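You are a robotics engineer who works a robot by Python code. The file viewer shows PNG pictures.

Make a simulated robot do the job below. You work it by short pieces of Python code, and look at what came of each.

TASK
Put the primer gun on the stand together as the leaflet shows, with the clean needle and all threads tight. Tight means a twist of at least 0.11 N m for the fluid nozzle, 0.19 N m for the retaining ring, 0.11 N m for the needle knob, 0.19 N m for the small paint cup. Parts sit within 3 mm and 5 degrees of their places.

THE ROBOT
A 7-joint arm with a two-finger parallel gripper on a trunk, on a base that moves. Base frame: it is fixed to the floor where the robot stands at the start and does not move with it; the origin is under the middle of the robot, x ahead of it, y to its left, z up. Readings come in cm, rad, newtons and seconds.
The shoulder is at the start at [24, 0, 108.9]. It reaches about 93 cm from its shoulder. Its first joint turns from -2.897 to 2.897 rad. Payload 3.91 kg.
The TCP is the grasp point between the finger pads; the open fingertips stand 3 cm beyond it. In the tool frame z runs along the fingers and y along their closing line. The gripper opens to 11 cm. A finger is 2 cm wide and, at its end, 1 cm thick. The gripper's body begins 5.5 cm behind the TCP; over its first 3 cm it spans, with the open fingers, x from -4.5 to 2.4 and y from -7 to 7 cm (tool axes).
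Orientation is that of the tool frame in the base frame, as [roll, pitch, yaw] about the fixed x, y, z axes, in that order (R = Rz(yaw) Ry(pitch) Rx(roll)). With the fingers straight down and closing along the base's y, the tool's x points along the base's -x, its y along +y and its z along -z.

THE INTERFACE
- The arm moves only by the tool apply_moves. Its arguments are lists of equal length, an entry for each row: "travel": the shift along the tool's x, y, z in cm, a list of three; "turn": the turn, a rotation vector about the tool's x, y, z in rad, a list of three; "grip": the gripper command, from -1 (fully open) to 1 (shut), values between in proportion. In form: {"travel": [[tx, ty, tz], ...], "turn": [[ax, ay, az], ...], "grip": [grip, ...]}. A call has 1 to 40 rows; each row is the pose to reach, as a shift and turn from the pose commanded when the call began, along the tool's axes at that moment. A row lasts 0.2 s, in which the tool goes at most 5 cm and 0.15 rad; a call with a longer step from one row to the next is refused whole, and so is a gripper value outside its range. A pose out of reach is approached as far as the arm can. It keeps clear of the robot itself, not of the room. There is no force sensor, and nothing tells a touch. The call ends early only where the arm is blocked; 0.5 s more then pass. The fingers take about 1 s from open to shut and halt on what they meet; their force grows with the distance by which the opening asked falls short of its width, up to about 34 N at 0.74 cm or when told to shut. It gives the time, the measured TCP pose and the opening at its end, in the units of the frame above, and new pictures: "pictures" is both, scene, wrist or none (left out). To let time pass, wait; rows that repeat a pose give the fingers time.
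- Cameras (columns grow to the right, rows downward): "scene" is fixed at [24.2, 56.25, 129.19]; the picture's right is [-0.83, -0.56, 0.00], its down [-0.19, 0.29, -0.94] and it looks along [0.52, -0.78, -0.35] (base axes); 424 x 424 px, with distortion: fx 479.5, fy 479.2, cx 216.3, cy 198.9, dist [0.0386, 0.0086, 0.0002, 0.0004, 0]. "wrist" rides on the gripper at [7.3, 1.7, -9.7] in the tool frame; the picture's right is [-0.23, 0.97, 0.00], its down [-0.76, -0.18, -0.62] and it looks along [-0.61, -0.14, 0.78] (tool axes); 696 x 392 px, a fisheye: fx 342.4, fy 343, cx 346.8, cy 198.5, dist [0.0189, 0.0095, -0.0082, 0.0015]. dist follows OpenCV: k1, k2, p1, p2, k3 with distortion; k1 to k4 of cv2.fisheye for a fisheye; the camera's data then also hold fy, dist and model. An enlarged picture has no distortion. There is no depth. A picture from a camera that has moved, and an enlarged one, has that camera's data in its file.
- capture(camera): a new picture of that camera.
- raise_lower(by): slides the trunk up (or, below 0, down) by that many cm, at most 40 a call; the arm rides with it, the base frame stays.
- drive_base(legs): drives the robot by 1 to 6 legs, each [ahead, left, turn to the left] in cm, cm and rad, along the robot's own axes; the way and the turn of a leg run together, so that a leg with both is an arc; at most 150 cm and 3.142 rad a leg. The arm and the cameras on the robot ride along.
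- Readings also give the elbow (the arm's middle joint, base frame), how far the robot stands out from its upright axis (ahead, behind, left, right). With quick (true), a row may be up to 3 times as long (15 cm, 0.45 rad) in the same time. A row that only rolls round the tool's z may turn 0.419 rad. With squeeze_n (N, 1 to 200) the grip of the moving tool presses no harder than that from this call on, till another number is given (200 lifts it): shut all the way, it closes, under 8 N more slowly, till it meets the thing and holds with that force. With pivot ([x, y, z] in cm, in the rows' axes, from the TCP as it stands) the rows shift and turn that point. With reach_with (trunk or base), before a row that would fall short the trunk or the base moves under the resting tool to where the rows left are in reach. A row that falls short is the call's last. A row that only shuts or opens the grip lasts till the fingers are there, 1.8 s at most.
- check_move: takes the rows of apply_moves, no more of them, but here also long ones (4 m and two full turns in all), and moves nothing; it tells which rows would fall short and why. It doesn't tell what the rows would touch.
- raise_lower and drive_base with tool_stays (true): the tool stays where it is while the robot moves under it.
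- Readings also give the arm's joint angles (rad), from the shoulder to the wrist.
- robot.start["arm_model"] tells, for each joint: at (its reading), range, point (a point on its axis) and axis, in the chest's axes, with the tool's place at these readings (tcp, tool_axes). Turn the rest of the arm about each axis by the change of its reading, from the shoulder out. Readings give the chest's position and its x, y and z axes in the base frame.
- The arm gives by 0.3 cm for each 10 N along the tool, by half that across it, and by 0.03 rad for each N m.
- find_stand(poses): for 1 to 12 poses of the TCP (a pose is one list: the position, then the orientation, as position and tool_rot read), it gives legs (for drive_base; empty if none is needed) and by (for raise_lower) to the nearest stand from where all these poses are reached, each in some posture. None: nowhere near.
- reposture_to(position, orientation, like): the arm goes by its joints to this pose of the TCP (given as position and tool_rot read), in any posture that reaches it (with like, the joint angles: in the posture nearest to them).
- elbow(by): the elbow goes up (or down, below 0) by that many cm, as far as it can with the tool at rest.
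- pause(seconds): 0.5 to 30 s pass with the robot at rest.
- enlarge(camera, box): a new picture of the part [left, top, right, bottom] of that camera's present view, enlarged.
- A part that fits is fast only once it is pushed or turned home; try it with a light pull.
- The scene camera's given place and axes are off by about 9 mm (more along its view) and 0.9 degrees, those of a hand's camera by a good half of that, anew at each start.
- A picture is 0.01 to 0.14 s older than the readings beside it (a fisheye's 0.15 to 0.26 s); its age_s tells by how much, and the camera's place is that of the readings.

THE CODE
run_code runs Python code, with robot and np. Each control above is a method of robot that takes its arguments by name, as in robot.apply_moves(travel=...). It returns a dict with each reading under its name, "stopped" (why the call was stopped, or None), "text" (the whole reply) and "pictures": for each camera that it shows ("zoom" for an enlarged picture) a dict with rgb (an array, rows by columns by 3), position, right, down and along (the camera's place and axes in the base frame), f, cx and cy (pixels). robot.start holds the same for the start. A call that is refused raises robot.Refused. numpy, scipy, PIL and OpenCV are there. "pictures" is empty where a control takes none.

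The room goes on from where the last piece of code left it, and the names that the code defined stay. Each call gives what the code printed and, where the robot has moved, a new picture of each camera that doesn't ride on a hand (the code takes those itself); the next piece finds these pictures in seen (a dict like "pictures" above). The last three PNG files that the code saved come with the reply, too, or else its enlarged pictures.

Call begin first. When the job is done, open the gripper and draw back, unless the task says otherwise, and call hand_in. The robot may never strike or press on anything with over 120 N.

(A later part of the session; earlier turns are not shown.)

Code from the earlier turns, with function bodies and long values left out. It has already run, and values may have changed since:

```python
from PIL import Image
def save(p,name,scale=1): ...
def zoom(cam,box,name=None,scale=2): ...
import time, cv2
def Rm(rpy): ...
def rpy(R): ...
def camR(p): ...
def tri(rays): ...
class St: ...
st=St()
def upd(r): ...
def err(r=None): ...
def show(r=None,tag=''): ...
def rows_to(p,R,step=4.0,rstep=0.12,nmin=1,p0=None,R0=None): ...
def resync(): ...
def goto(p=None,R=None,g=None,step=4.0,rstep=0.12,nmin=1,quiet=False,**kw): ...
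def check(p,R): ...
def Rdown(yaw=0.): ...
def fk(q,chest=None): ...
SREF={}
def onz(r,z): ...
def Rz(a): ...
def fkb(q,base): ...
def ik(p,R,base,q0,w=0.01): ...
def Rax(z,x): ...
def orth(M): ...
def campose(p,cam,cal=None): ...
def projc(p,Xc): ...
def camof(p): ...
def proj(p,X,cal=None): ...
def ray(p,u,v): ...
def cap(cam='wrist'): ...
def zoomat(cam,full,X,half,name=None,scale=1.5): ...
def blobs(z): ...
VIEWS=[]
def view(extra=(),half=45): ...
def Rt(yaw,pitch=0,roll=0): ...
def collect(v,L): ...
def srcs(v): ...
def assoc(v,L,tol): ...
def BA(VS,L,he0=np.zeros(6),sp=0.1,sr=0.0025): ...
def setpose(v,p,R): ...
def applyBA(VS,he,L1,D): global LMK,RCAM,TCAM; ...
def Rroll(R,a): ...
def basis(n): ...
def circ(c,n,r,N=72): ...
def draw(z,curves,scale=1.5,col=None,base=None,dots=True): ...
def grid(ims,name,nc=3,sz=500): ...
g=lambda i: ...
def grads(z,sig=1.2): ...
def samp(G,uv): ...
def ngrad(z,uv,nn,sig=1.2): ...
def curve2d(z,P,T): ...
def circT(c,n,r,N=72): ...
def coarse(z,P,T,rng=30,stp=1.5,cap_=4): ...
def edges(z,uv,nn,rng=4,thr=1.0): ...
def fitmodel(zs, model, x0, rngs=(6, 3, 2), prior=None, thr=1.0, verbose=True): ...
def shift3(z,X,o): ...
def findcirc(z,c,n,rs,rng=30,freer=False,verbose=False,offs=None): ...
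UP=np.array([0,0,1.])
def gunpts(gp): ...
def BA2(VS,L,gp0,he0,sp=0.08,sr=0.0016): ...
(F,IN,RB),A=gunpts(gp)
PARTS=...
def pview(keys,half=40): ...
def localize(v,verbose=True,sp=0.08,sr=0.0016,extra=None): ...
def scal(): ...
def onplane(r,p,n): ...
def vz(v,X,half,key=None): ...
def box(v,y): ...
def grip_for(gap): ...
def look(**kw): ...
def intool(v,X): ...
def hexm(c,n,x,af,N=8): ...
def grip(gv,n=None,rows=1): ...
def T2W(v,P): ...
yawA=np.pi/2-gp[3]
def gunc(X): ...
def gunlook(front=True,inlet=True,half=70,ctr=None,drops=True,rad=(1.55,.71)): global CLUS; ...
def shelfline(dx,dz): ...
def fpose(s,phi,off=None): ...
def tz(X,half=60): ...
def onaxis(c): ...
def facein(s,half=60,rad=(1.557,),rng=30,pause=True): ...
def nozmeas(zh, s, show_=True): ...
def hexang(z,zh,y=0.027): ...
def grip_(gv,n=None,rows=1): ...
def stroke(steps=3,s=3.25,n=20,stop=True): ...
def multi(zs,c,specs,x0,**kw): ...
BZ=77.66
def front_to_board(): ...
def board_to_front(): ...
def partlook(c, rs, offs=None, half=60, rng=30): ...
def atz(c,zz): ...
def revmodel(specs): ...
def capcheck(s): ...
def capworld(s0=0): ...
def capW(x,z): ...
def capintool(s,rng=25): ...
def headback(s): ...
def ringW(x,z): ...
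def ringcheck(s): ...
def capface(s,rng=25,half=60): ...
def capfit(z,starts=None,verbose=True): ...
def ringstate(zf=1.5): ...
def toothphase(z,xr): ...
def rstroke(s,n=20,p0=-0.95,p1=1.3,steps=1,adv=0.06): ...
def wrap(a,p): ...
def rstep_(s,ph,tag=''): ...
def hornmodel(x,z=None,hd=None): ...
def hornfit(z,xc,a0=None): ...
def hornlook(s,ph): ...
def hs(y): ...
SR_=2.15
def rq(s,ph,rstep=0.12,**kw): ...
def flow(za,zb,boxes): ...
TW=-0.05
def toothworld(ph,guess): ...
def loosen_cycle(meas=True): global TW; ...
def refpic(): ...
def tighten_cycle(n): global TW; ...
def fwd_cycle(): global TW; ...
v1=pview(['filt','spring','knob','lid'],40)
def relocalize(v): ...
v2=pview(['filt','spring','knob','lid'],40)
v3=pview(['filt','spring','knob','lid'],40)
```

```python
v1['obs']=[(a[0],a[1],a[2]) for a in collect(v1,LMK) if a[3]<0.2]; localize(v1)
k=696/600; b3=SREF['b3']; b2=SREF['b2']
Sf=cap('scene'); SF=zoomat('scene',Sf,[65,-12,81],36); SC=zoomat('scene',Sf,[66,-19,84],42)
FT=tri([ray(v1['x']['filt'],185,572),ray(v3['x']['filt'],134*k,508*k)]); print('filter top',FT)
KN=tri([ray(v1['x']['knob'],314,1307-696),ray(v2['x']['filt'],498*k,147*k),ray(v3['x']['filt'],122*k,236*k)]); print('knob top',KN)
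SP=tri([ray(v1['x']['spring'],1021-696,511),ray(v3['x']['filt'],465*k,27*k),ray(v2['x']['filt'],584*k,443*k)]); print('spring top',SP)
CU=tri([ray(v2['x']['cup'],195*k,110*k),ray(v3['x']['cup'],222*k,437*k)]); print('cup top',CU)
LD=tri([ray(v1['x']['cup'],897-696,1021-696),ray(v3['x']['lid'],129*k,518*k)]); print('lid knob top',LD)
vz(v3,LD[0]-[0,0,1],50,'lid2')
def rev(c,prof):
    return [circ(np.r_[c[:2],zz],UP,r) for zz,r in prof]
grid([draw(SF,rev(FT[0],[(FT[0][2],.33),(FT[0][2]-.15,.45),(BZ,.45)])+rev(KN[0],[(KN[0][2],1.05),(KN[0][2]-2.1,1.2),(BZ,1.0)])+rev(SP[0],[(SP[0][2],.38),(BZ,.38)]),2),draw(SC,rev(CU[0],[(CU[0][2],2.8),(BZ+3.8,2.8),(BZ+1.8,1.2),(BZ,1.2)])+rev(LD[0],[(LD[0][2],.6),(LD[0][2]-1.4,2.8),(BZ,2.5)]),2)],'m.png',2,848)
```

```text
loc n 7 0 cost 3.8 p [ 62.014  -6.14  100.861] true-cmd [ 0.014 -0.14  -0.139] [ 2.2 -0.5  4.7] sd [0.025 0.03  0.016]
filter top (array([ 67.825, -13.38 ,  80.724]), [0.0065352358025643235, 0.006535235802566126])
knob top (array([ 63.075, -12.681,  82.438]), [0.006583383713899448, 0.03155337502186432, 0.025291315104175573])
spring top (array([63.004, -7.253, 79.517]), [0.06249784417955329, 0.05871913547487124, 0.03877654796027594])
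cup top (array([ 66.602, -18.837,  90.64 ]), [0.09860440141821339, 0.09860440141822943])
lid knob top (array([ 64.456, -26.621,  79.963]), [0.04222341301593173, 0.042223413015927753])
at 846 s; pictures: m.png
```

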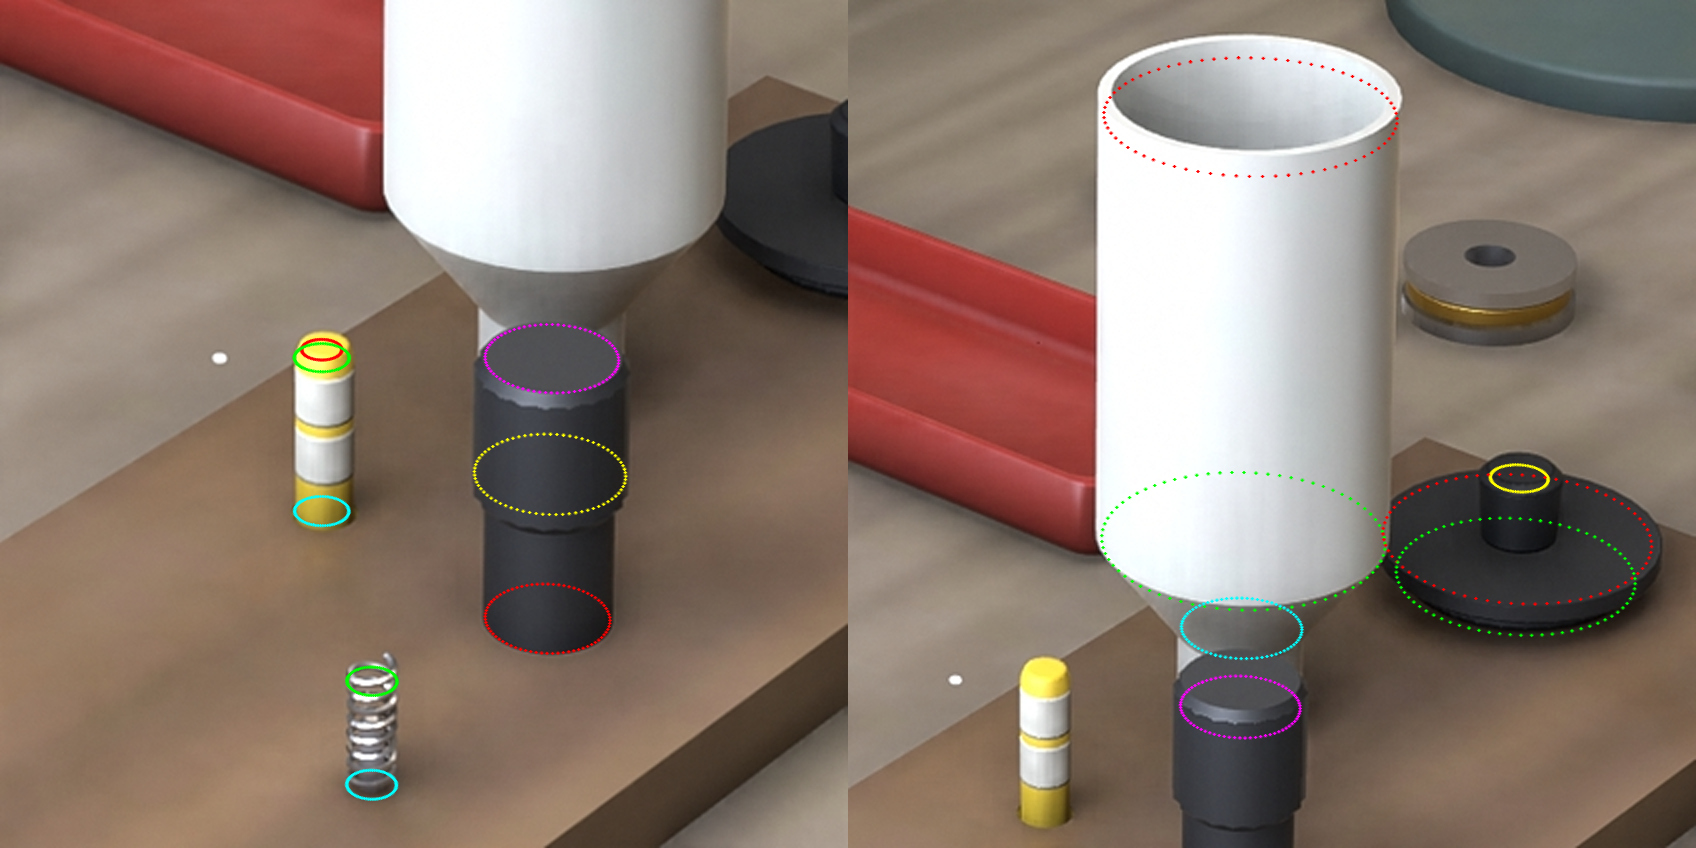

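```python
FT=np.array([67.84,-13.38,80.85]); KN=KN[0]; SP=SP[0]; CU=CU[0]; LD=LD[0]
tF=0.70; RFi=Rt(yawA,tF)
goto([64,-8,104],Rt(0.7),quiet=True)
goto([69,-2,98],RFi,g=grip_for(2.2))
def tcp_for(X,R,tl): return np.array(X)-R@np.array(tl,float)
GP=FT-[0,0,0.65]
goto(tcp_for(GP+2.5*A+[0,0,4],RFi,[0,0,2.2]),step=2.5)
goto(tcp_for(GP+[0,0,2.5],RFi,[0,0,2.2]),step=1.5)
v=look(); z=vz(v,FT-[0,0,1],50); print(intool(v,FT))
Sf=cap('scene'); FS=zoomat('scene',Sf,FT+[0,0,2],45)
fc=lambda c:rev(c,[(c[2],.33),(c[2]-.15,.48),(BZ,.48)])
grid([draw(z,fc(FT),1),FS['rgb']],'m.png',2,696)
```

```text
t 850.4 pos [68.84, -2.05, 98.04] dp [-0.16 -0.05  0.04] dr(tool) [-0.003 -0.     0.001] gap 2.21 q [-1.543, 1.45, 1.393, 2.005, 0.976, 1.471, 1.103] elb [38.87, 26.72, 106.46] 
 t 852.2 pos [68.2, -9.58, 86.09] dp [-0.13 -0.09  0.21] dr(tool) [-0.003 -0.     0.001] gap 2.21 q [-1.482, 1.304, 1.653, 2.103, 1.246, 1.253, 1.045] elb [40.77, 25.14, 100.01] 
 t 853.1 pos [67.95, -12.14, 84.34] dp [-0.07 -0.17 -0.04] dr(tool) [-0.003 -0.     0.001] gap 2.21 q [-1.443, 1.286, 1.691, 2.119, 1.3, 1.204, 1.0] elb [41.92, 24.41, 99.35] 
loc n 1 0 cost 4.8 p [ 68.004 -12.021  84.461] true-cmd [-0.012 -0.047  0.079] [ 1.3  2.2 -2.3] sd [0.028 0.028 0.07 ]
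[-1.276 -0.018  3.645]
at 854 s; pictures: scene, m.png
```

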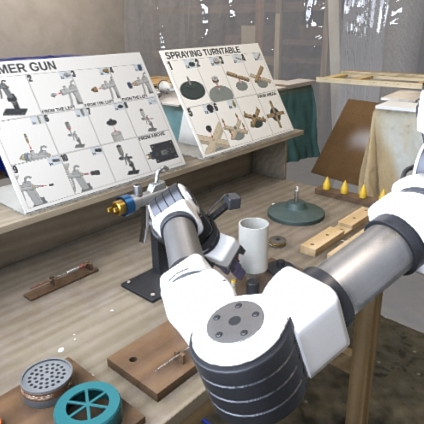

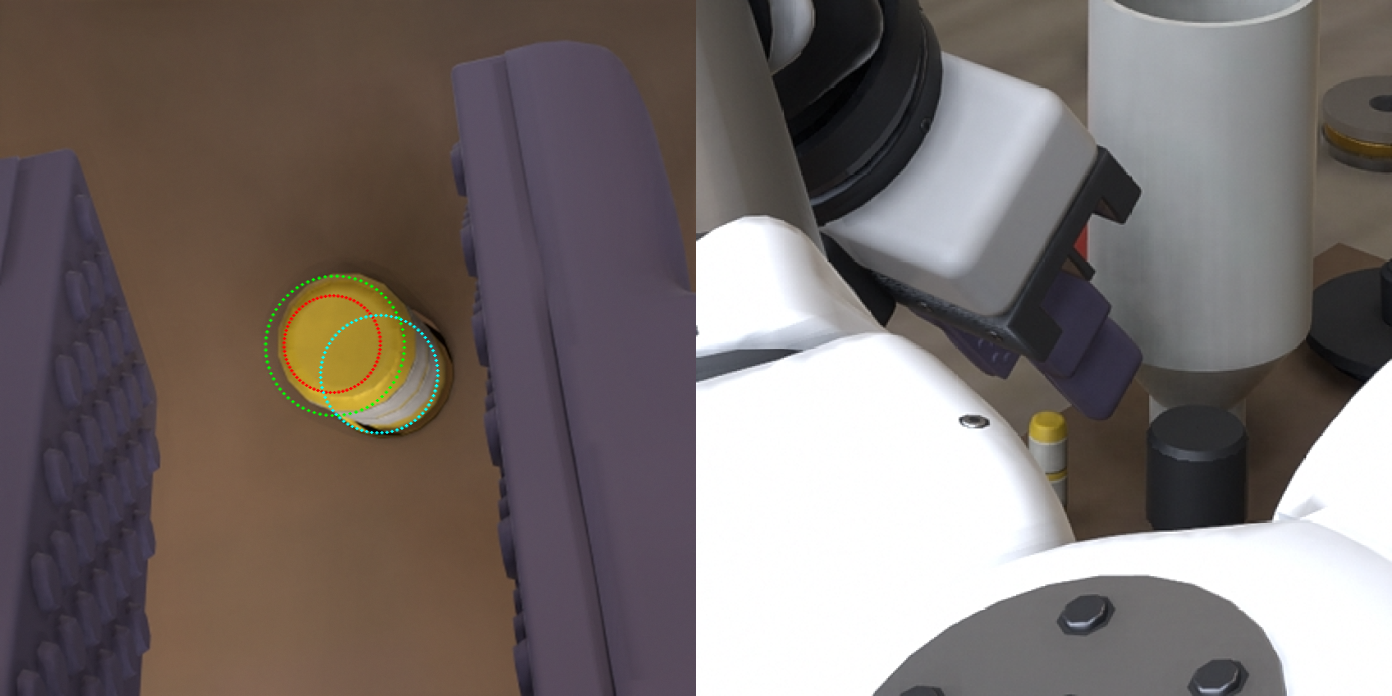

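```python
goto(st.p+st.R@[0,0.03,0]+[0,0,-2.55],step=.6)
robot.pause(seconds=.5); zf0=tz([0,0,2.2],60)
grip(1,12); robot.pause(seconds=.5); zf1=tz([0,0,2.2],60)
goto(st.p+[0,0,2.2],step=.4)
goto(st.p+1.5*A+[0,0,4],step=1.5,quiet=True)
goto(st.p+4*A+[0,0,8],step=3)
robot.pause(seconds=.5); zf2=tz([0,0,2.2],60)
grid([zf0['rgb'],zf1['rgb'],zf2['rgb']],'m.png',3,600)
```

```text
t 854.9 pos [67.96, -11.94, 81.96] dp [-0.03  0.03  0.13] dr(tool) [-0.003 -0.     0.001] gap 2.21 q [-1.45, 1.258, 1.742, 2.096, 1.337, 1.182, 1.033] elb [41.77, 24.18, 98.3] 
grip t 856.7 pos [67.95, -11.96, 81.97] dp [-0.04  0.01  0.14] dr(tool) [-0.003 -0.     0.001] gap 0.83 q [-1.449, 1.258, 1.742, 2.096, 1.337, 1.182, 1.031] elb [41.64, 24.13, 98.27] 
 t 858.8 pos [67.85, -11.91, 84.04] dp [-0.14  0.06  0.01] dr(tool) [-0.003 -0.     0.001] gap 0.83 q [-1.447, 1.285, 1.702, 2.117, 1.306, 1.197, 1.007] elb [42.12, 24.55, 99.52] 
 t 860.8 pos [68.61, -6.54, 96.36] dp [-0.06 -0.03  0.33] dr(tool) [-0.002 -0.     0.001] gap 0.83 q [-1.496, 1.428, 1.429, 2.082, 1.035, 1.386, 1.016] elb [40.39, 26.13, 105.48]
at 861 s; pictures: scene, m.png
```

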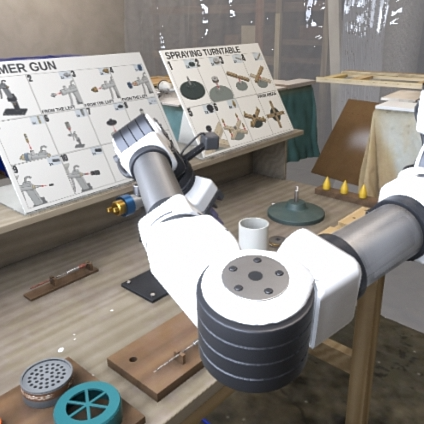

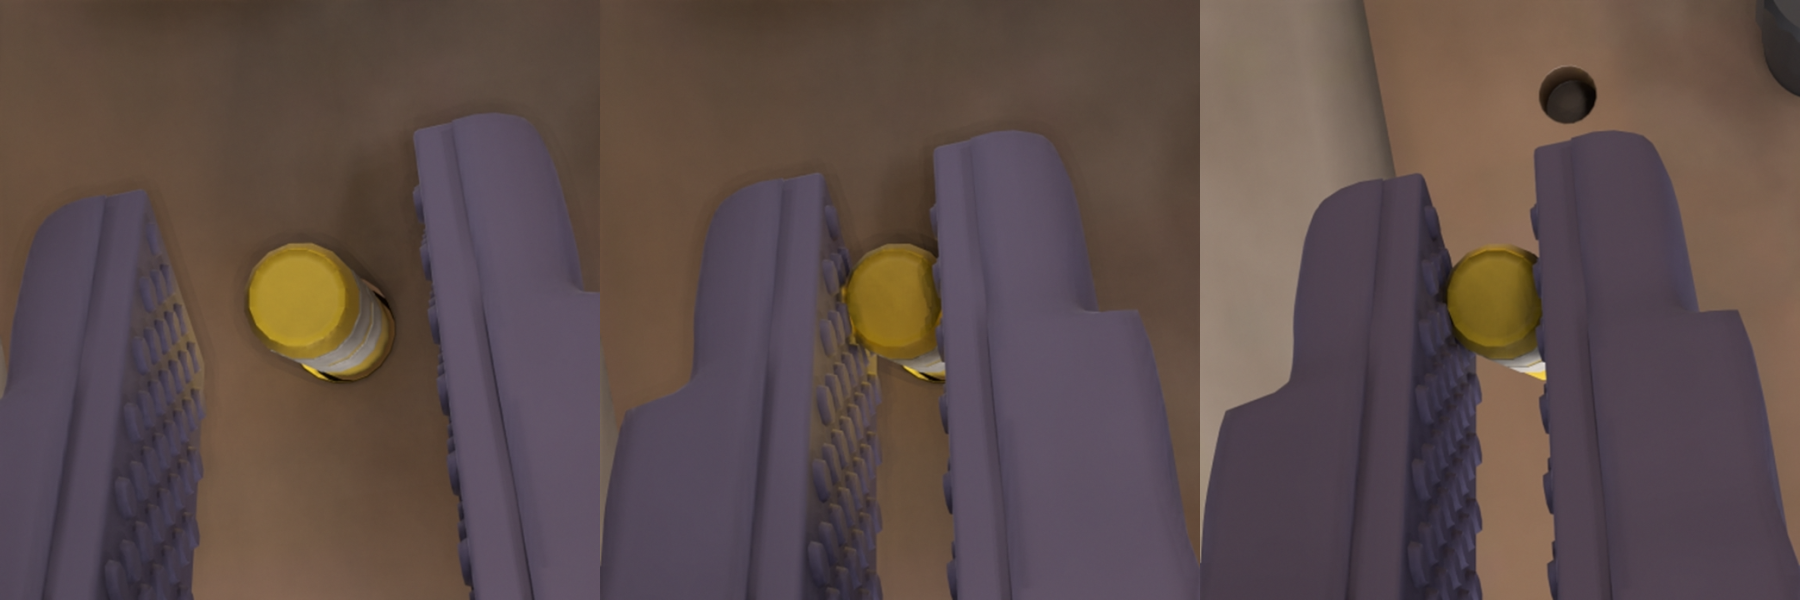

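```python
TOPt=np.array([0,0.03,2.2])+RFi.T@[0,0,0.55]
goto([72,-3,109],quiet=True)
goto(tcp_for(IN+[0,0,7.5],RFi,TOPt),step=2.5)
v=gunlook(front=False,inlet=False,ctr=IN,half=50)
z=v['x']['gun']
Sf=cap('scene'); FS=zoomat('scene',Sf,IN+[0,0,3.5],36)
top=T2W(v,TOPt); print(top-IN)
grid([draw(z,[circ(IN,UP,.622),circ(top,UP,.33)],1),draw(FS,[circ(IN,UP,.622,24),circ(top,UP,.33,24),circ(top-[0,0,4.6],UP,.55,24)],2)],'m.png',2,848)
```

```text
t 864.5 pos [84.79, -5.07, 107.83] dp [-0.12 -0.01  0.01] dr(tool) [-0.005 -0.     0.001] gap 0.83 q [-1.07, 1.637, 1.285, 1.379, 0.894, 1.613, 1.152] elb [53.73, 19.16, 112.73] 
loc n 1 0 cost 2.1 p [ 84.918  -5.062 107.758] true-cmd [ 0.004 -0.006 -0.064] [ 1.1  2.7 -3.7] sd [0.039 0.038 0.059]
TCP in gun frame (side,axial,up) [ 0.035 -1.789 11.752] axis err [  -4.5 -765.3]
[-0.004 -0.004  7.435]
at 865 s; pictures: scene, m.png
```

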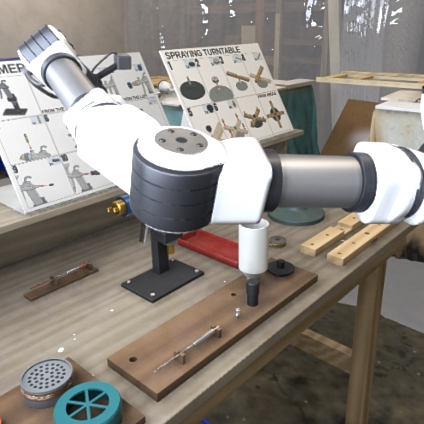

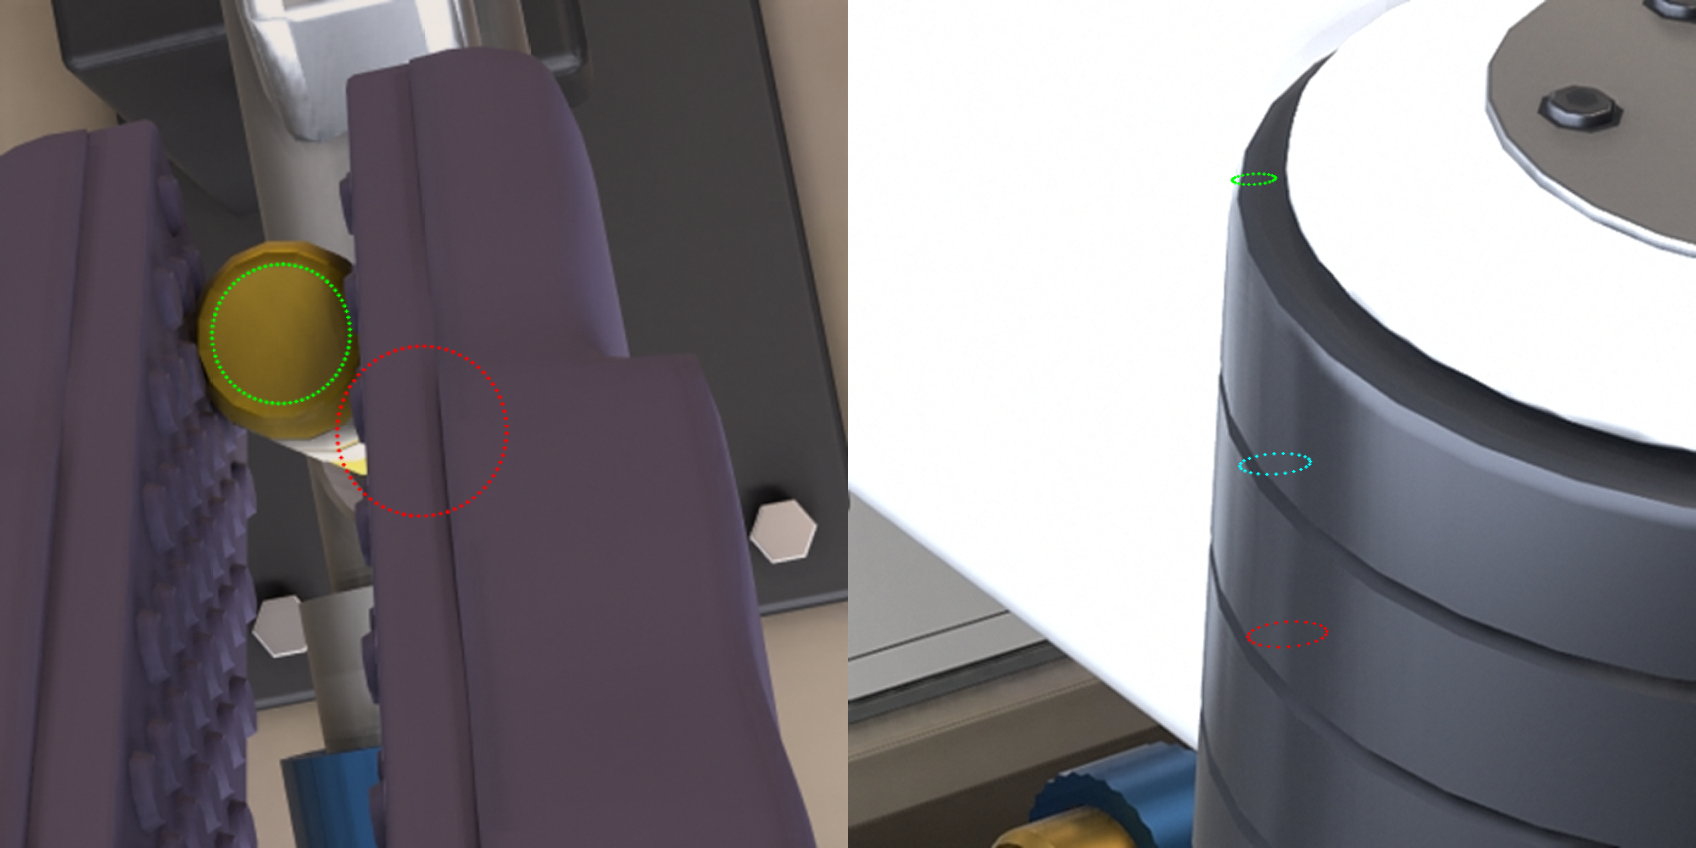

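```python
r=robot.elbow(by=-16); upd(r); show()
v=gunlook(front=False,inlet=False,ctr=IN,half=50)
Sf=cap('scene'); FS=zoomat('scene',Sf,IN+[0,0,3.5],36)
top=T2W(v,TOPt); print(top-IN)
Image.fromarray(draw(FS,[circ(IN,UP,.622,24),circ(top,UP,.33,24),circ(top-[0,0,4.6],UP,.55,24)],2)).save('m.png')
```

```text
t 866.4 pos [84.78, -5.05, 107.82] dp [-0.13  0.01 -0.  ] dr(tool) [-0.003  0.003  0.001] gap 0.83 q [-0.841, 1.265, 0.724, 1.386, 1.389, 2.0, 0.97] elb [58.04, 13.48, 101.6] 
loc n 1 0 cost 3.2 p [ 84.898  -5.038 107.752] true-cmd [-0.016  0.018 -0.07 ] [-0.3  2.3 -3.2] sd [0.039 0.041 0.058]
TCP in gun frame (side,axial,up) [ 0.012 -1.768 11.745] axis err [  -3.7 -764.4]
[-0.023  0.018  7.431]
at 867 s; pictures: scene, m.png
```

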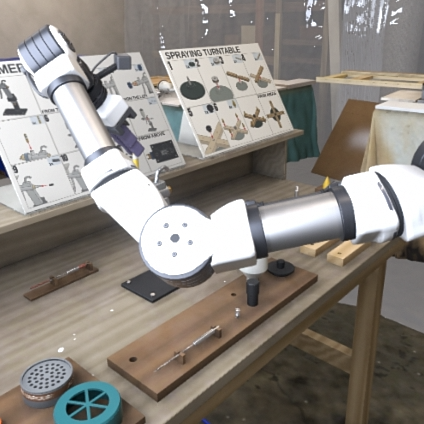

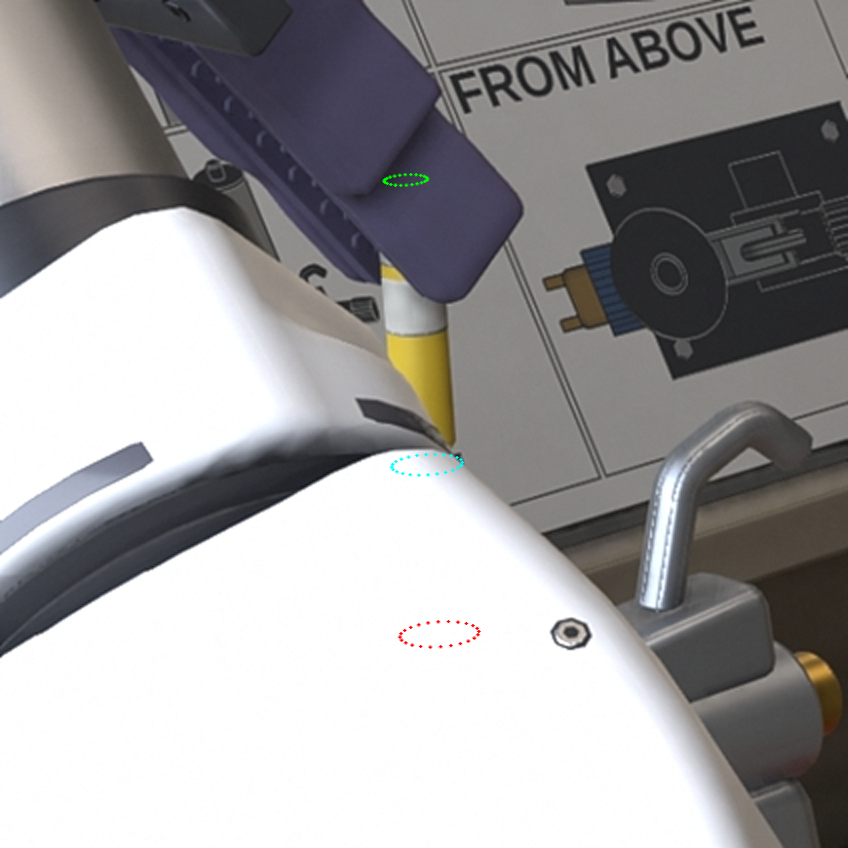

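```python
r=robot.elbow(by=27); upd(r); show()
v=gunlook(front=False,inlet=False,ctr=IN,half=50)
Sf=cap('scene'); FS=zoomat('scene',Sf,IN+[0,0,3.5],36)
top=T2W(v,TOPt); print(top-IN)
Image.fromarray(draw(FS,[circ(IN,UP,.622,24),circ(top,UP,.33,24),circ(top-[0,0,4.35],UP,.5,24)],2)).save('m.png')
```

```text
t 869.1 pos [84.79, -5.03, 107.87] dp [-0.12  0.03  0.05] dr(tool) [-0.003 -0.001  0.001] gap 0.83 q [-1.056, 2.131, 1.92, 1.386, 0.229, 1.333, 1.58] elb [51.57, 15.3, 128.39] 
loc n 1 0 cost 2.1 p [ 84.9    -5.062 107.785] true-cmd [-0.014 -0.007 -0.037] [ 1.2  1.7 -3. ] sd [0.039 0.039 0.062]
TCP in gun frame (side,axial,up) [ 0.017 -1.792 11.779] axis err [  -3.3 -765.4]
[-0.02  -0.005  7.462]
at 870 s; pictures: scene, m.png
```

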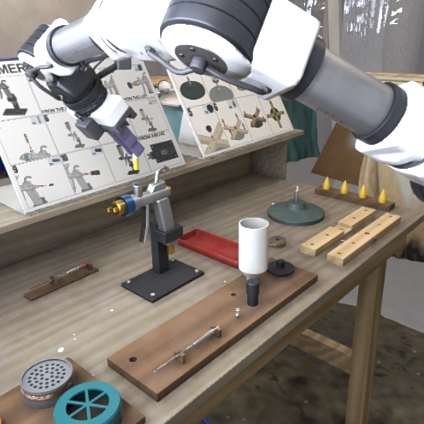

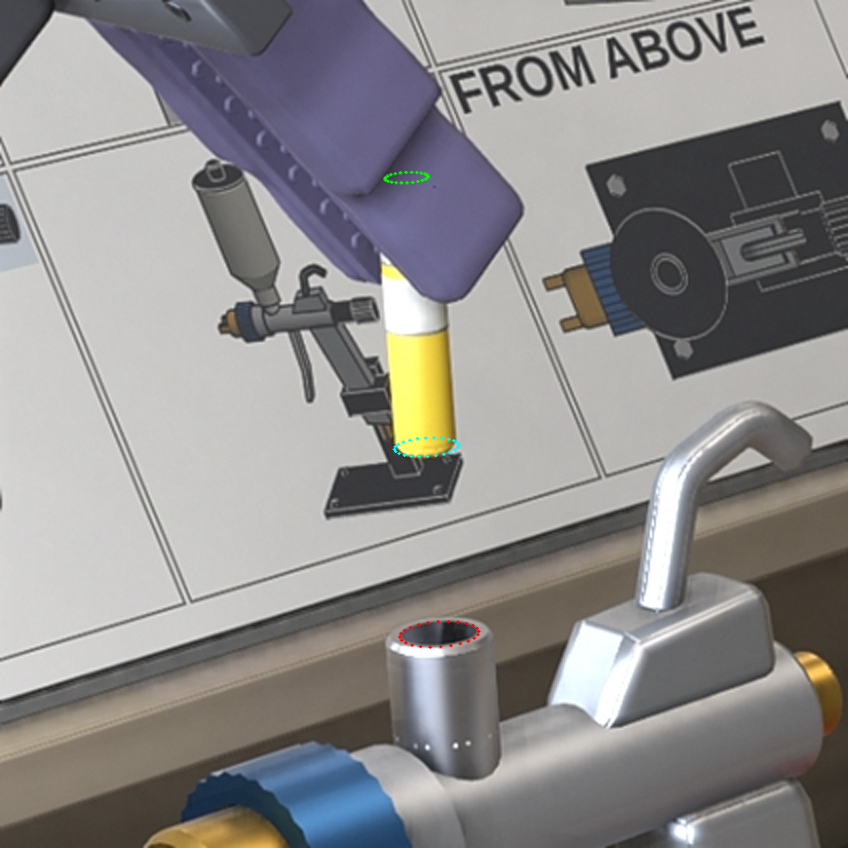

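```python
def filtcheck():
    robot.pause(seconds=.5); Sf=cap('scene'); FS=zoomat('scene',Sf,IN+[0,0,1.5],36)
    top=st.p+st.R@TOPt
    print('cmd top',(top-IN).round(2),'read-cmd',err()[0].round(2))
    return draw(FS,[circ(top-[0,0,4.38],UP,.5,12),circ(top-[0,0,2.55],UP,.5,12)],2)[150:700,200:650]
ims=[]
for dz in (-2.7,-0.7,-0.5,-0.5):
    goto(st.p+[0,0,dz],step=.3 if dz>-1 else 1,quiet=True); ims.append(filtcheck())
    if err()[0][2]>0.3: break
grid(ims,'m.png',4,450)
```

```text
cmd top [ 0.  -0.   4.8] read-cmd [-0.12 -0.01  0.1 ]
cmd top [ 0.  -0.   4.1] read-cmd [-0.03 -0.06 -0.01]
cmd top [ 0.  -0.   3.6] read-cmd [-0.08 -0.   -0.  ]
cmd top [ 0.  -0.   3.1] read-cmd [-0.04 -0.01 -0.  ]
at 875 s; pictures: scene, m.png
```

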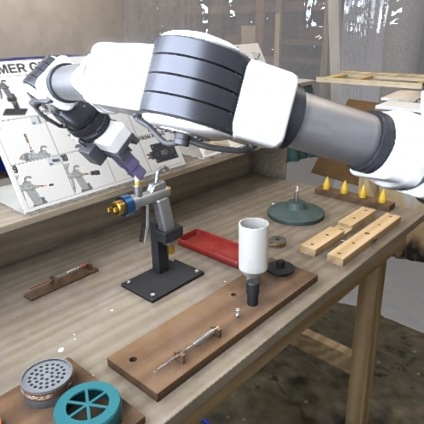

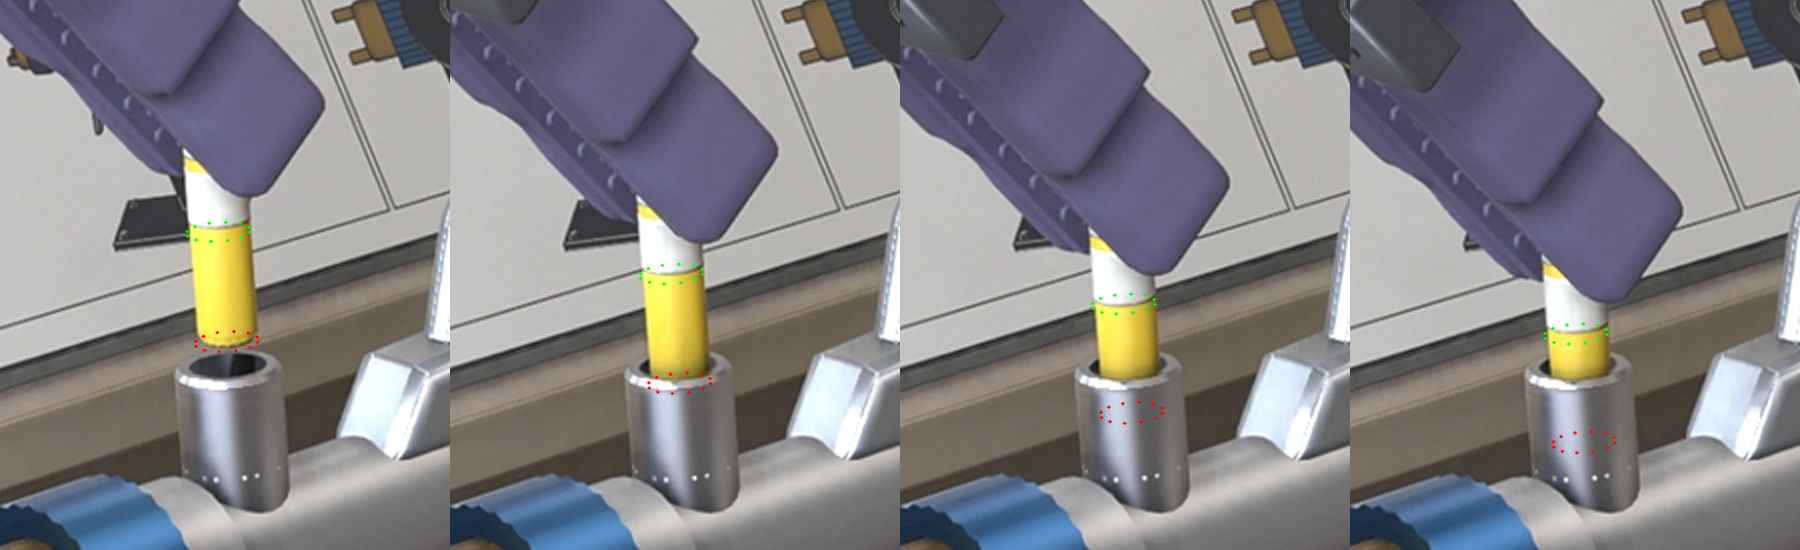

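```python
grip_(1,20); ims=[]
for dz in (-0.25,-0.25,-0.2,-0.2):
    goto(st.p+[0,0,dz],step=.12,quiet=True); ims.append(filtcheck())
    if err()[0][2]>0.25: break
grid(ims,'m.png',4,450)
```

```text
cmd top [ 0.   -0.    2.85] read-cmd [-0.   -0.07  0.04]
cmd top [ 0.  -0.   2.6] read-cmd [-0.02  0.02  0.23]
cmd top [ 0.  -0.   2.4] read-cmd [-0.02  0.03  0.42]
at 879 s; pictures: scene, m.png
```

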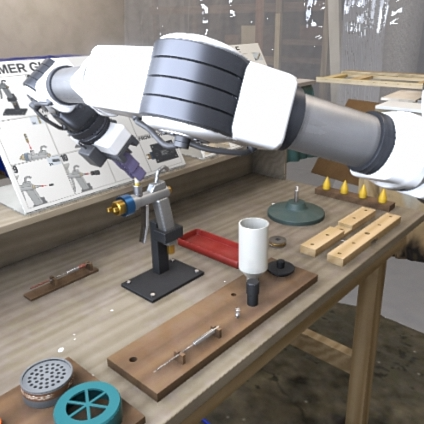

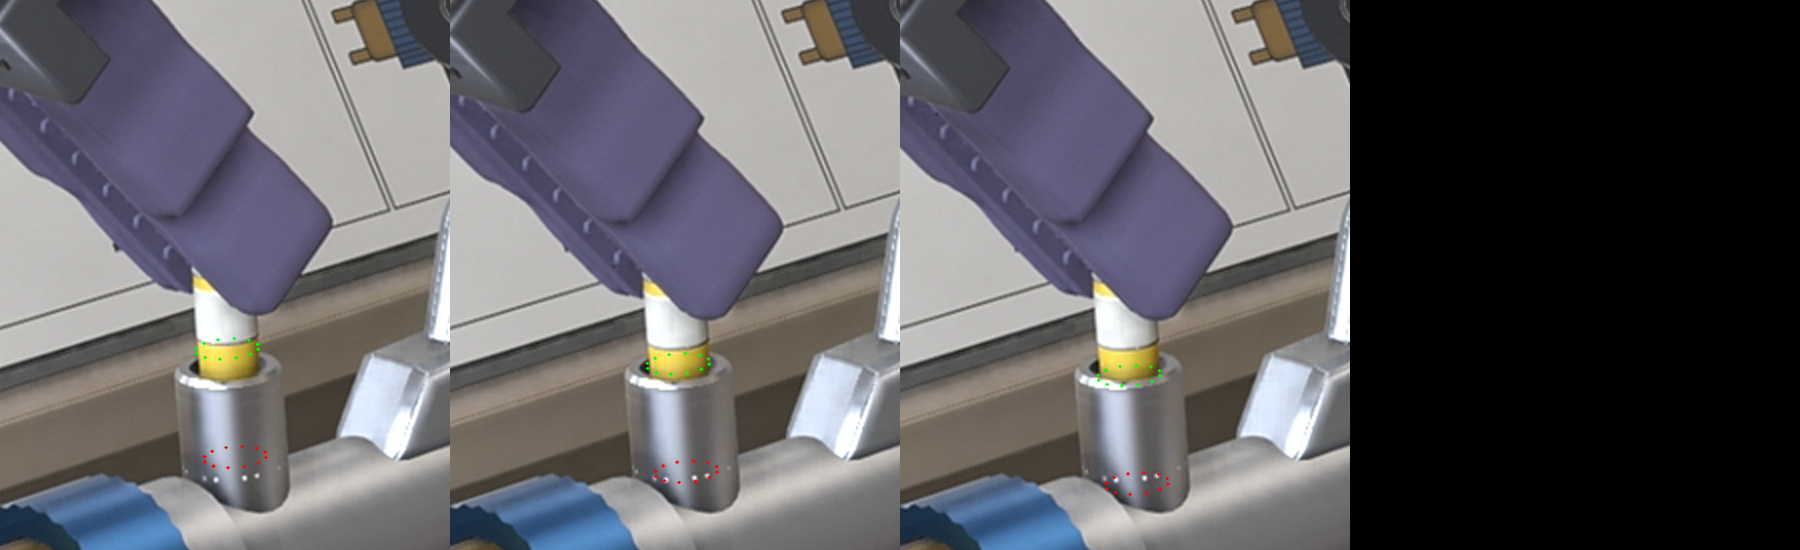

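```python
p_home=st.p+[0,0,0.4]
goto(p_home,nmin=2,quiet=True); ims=[filtcheck()]
goto(p_home+[0,0,0.15],nmin=2,quiet=True); ims.append(filtcheck())
goto(p_home+[0,0,-0.3],nmin=3,quiet=True); ims.append(filtcheck())
goto(p_home+[0,0,-0.05],nmin=2,quiet=True)
grid(ims,'m.png',3,450)
ims=[]
for i in (4,6,8):
    z=VIEWS[i]['x']['gun']; u,w=proj(z,IN)[0].astype(int)
    im=draw(z,[circ(IN-[0,0,1.55],UP,.52,20)],3); ims.append(im[max(0,3*w-200):3*w+200,max(0,3*u-200):3*u+200])
lz=zoom('scene',[50,112,86,148]); ims.append(cv2.resize(lz['rgb'],(400,400)))
grid([cv2.resize(i,(400,400)) for i in ims],'m2.png',4,450)
```

```text
cmd top [ 0.  -0.   2.8] read-cmd [-0.02  0.02  0.03]
cmd top [ 0.   -0.    2.95] read-cmd [ 0.07  0.05 -0.02]
cmd top [ 0.  -0.   2.5] read-cmd [-0.07  0.03  0.27]
at 883 s; pictures: scene, m.png, m2.png
```

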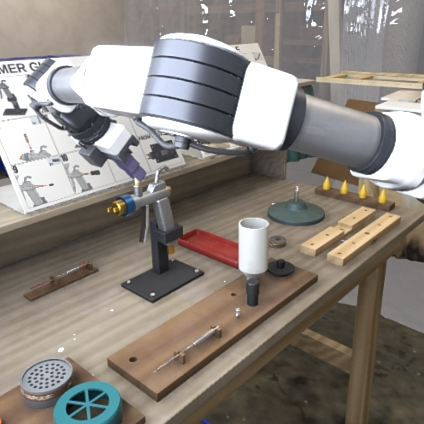

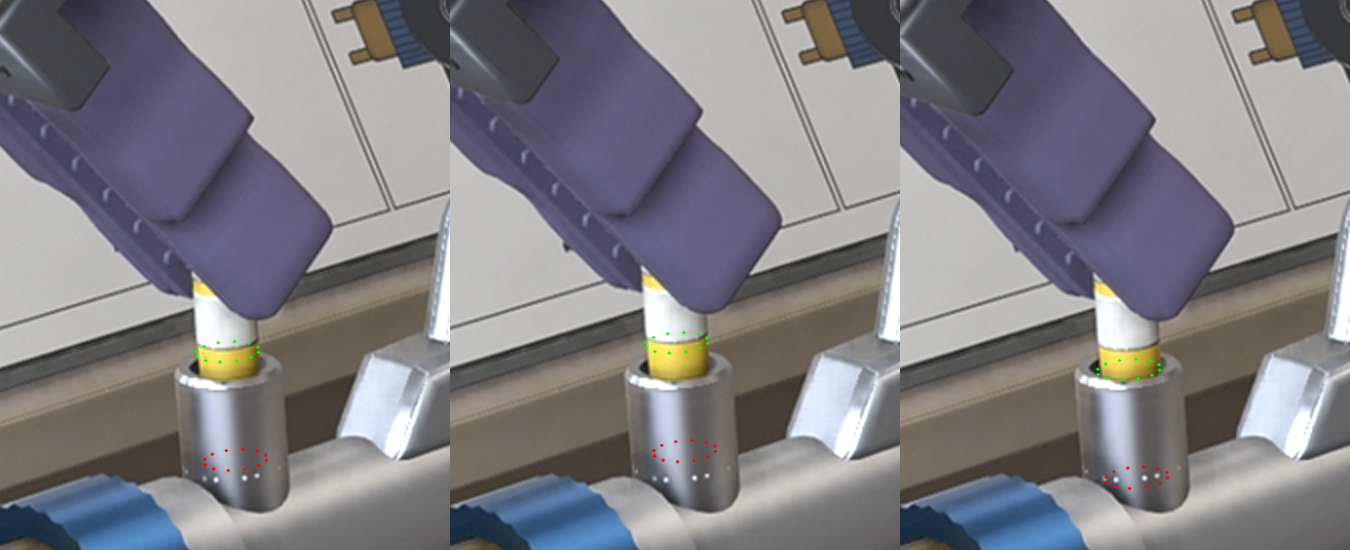

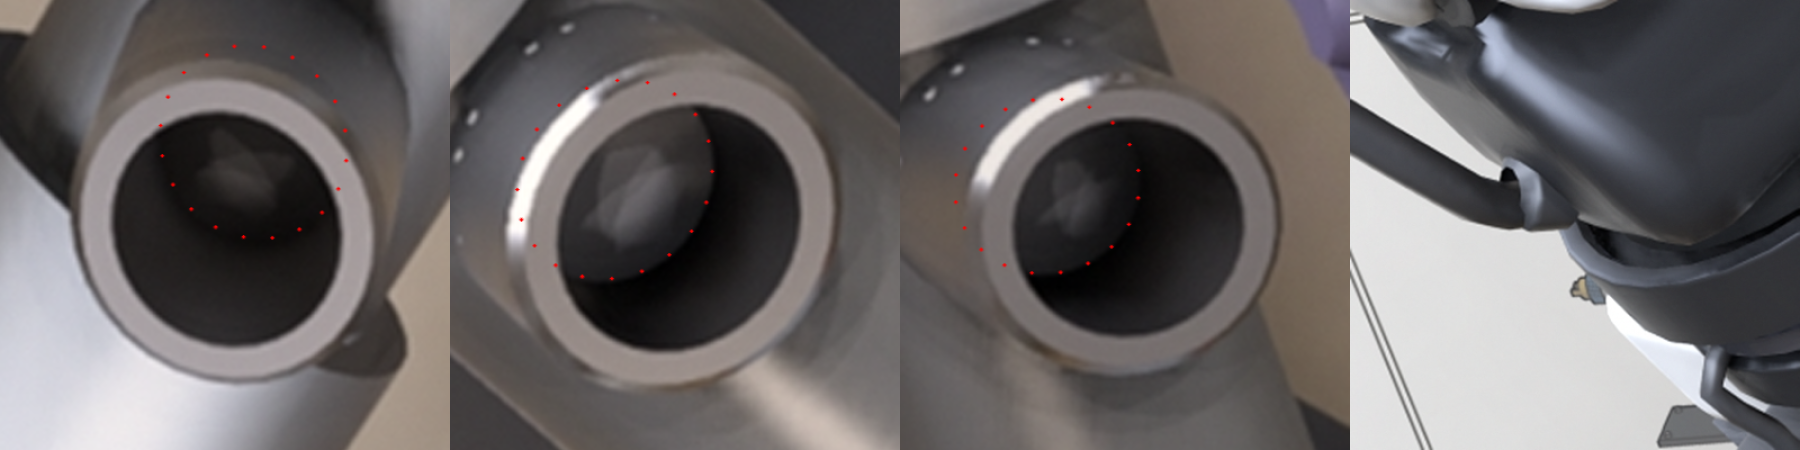

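```python
grip(grip_for(2.6))
goto(st.p+[0,0,3]+1.5*A,step=1,quiet=True)
goto(st.p+[0,0,4]+2*A,step=2,quiet=True)
v=gunlook(front=False,inlet=False,ctr=IN+[0,0,1],half=40)
Sf=cap('scene'); FS=zoomat('scene',Sf,IN+[0,0,1.5],36)
grid([draw(v['x']['gun'],[circ(IN,UP,.622,24),circ(IN+[0,0,2.85],UP,.33,24)],1),draw(FS,[circ(IN+[0,0,2.85],UP,.33,24)],2)],'m.png',2,696)
zs=[v2['x']['cup'],v3['x']['cup'],SC]
x,model=multi(zs,CU,[lambda x:(x[2],x[3]),lambda x:(x[2],x[4])],[91.1,2.9,2.65],rngs=(14,8,4,2))
CU=x[:3].copy()
prof=[(CU[2],x[3]),(BZ+3.9,x[3]),(BZ+1.9,1.2),(BZ,1.2)]
grid([draw(z,rev(CU,prof),1.5) for z in (v3['x']['cup'],v1['x']['cup'],SC,VIEWS[18]['z'][-1])],'m2.png',2,696)
```

```text
grip t 884.2 pos [84.7, -5.17, 103.16] dp [-0.21 -0.11  0.09] dr(tool) [0.    0.    0.002] gap 2.58 q [-1.107, 1.927, 1.752, 1.438, 0.49, 1.311, 1.452] elb [52.26, 18.36, 122.09] 
loc n 1 0 cost 0.7 p [ 85.294  -1.703 110.122] true-cmd [-0.056 -0.12   0.05 ] [ 0.9 -1.3 -1.4] sd [0.038 0.041 0.054]
TCP in gun frame (side,axial,up) [-0.011  1.591 14.115] axis err [  -0.  -765.5]
fit [ 66.562 -18.761  91.125   2.887   2.629] n 368 inl 0.93 med 0.4
at 887 s; pictures: scene, m.png, m2.png
```

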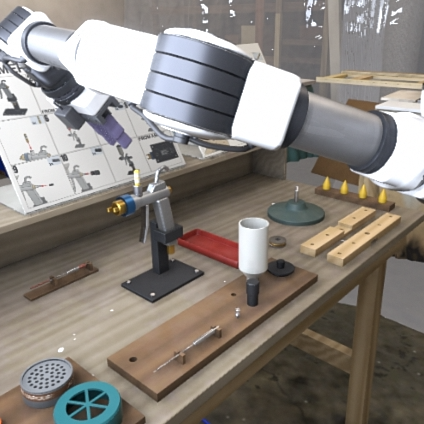

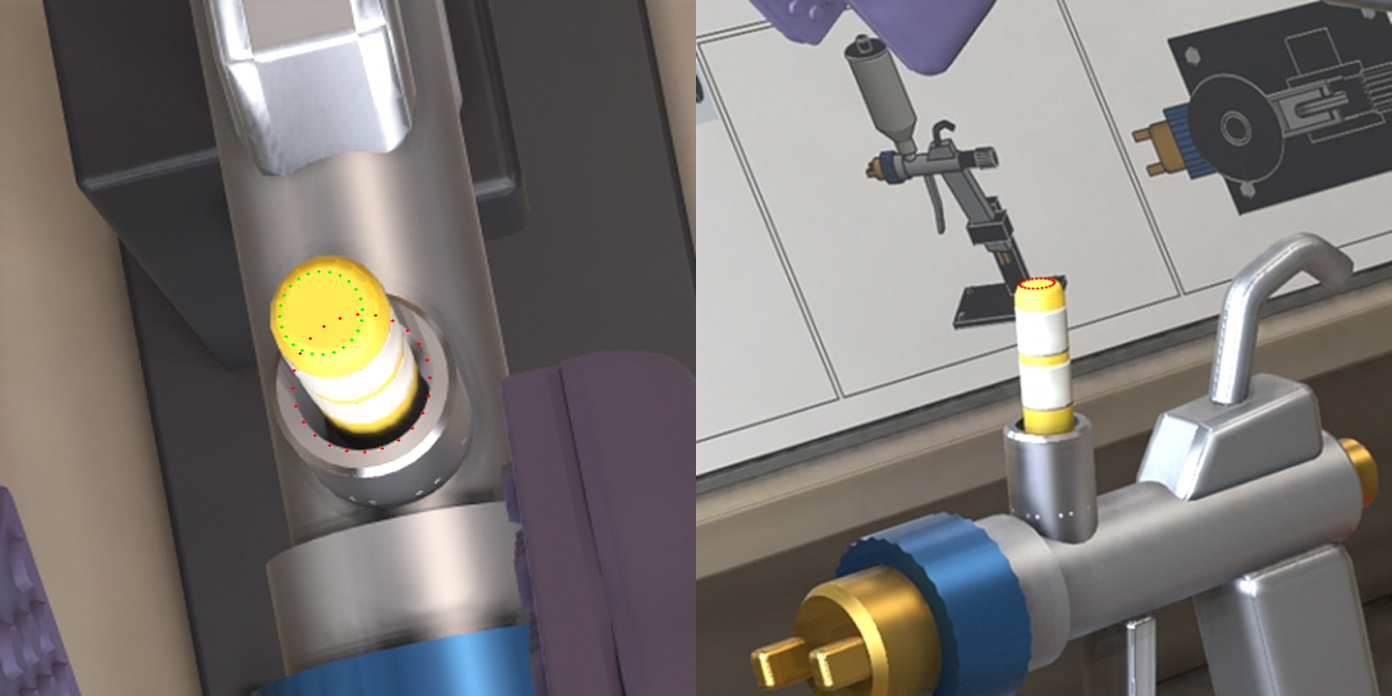

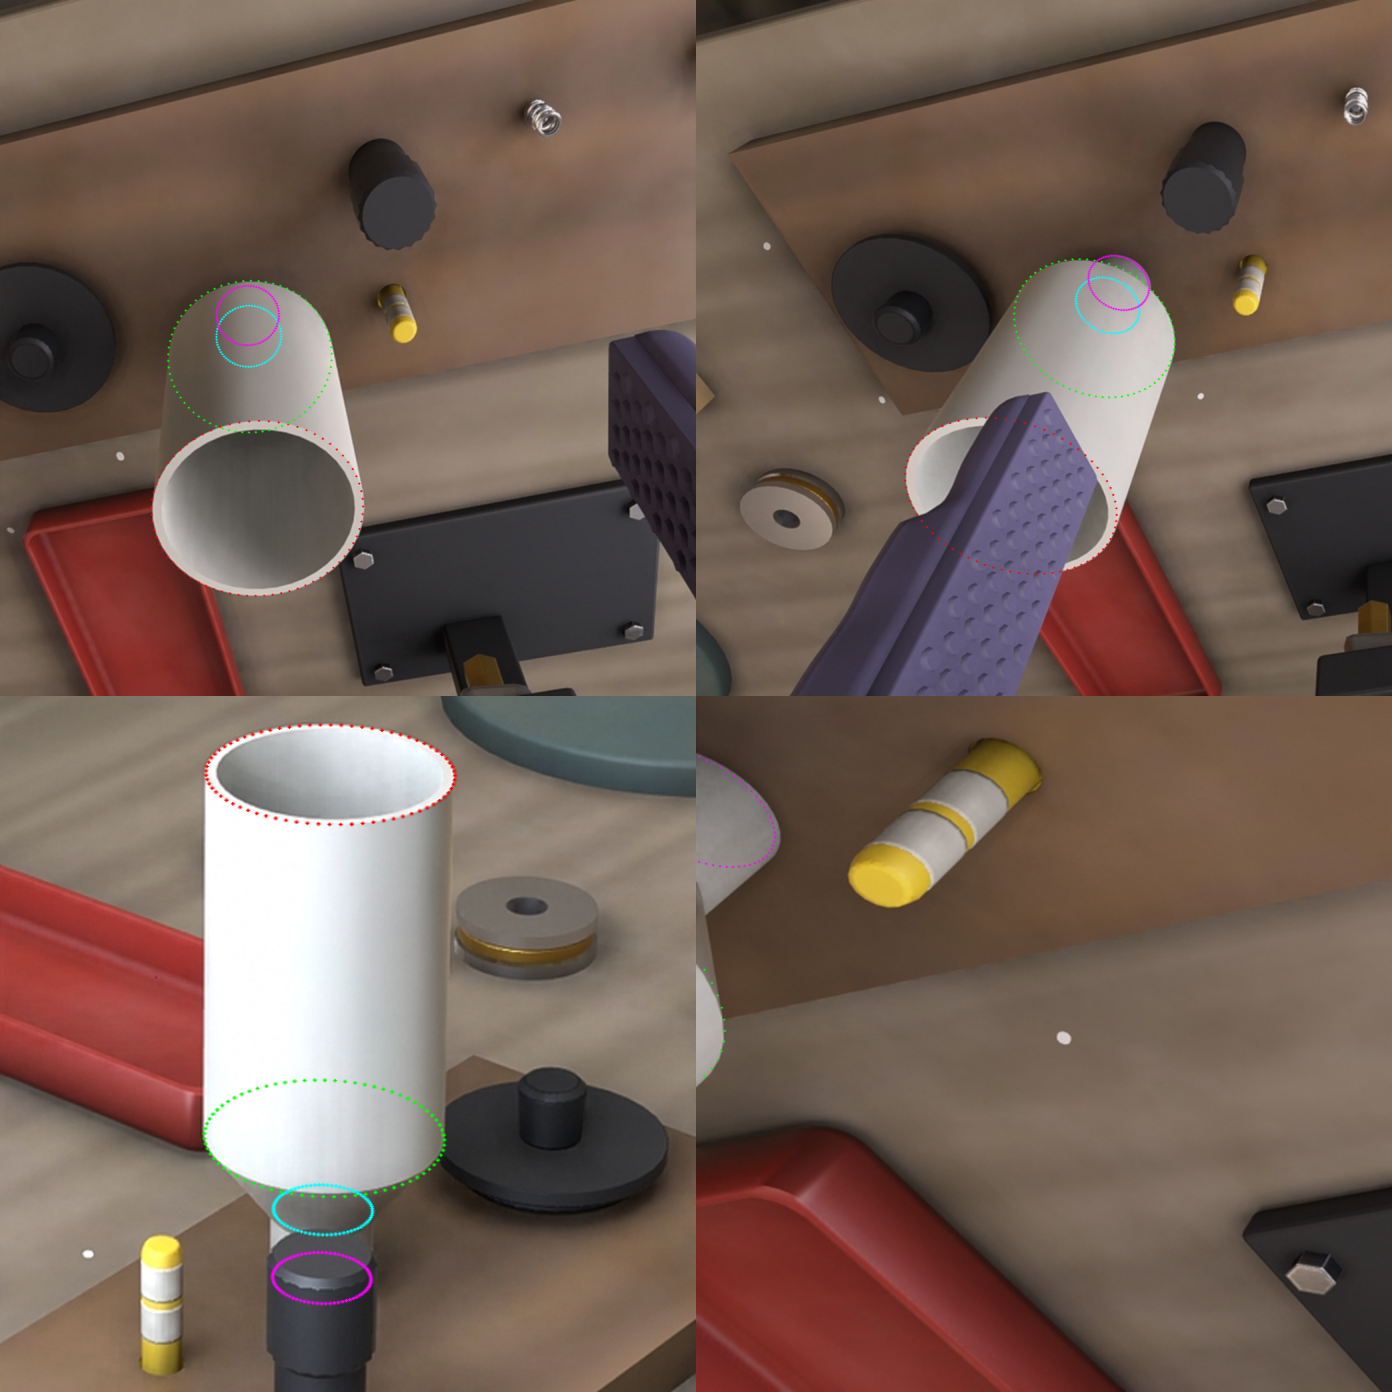

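```python
goto([76,-6,113],Rt(1.0),g=grip_for(7.6),quiet=True)
goto([CU[0],CU[1],102],Rt(0.6))
goto([CU[0],CU[1],96],step=2)
z=partlook(CU,[2.887,2.629],half=95,rng=30); print(atz(z['c'],st.last['position'][2]-CU[2]))
Image.fromarray(z['ov']).save('m.png')
```

```text
t 890.6 pos [66.61, -18.82, 102.09] dp [ 0.05 -0.06  0.09] dr(tool) [-0.002 -0.003 -0.002] gap 7.57 q [-0.972, 1.869, 1.358, 2.18, 1.206, 1.573, 1.19] elb [55.52, 15.35, 121.64] 
 t 891.6 pos [66.63, -18.86, 96.04] dp [ 0.07 -0.1   0.04] dr(tool) [-0.004  0.    -0.004] gap 7.57 q [-0.958, 1.805, 1.494, 2.224, 1.337, 1.492, 1.164] elb [56.35, 15.64, 118.67] 
  part in tool: at cmd depth [0.033 0.166 4.929] by size [0.02  0.164 4.953] expected [0.    0.    4.875] k 0.998 sc 3.82
[0.04  0.168 4.915]
at 892 s; pictures: scene, m.png
```

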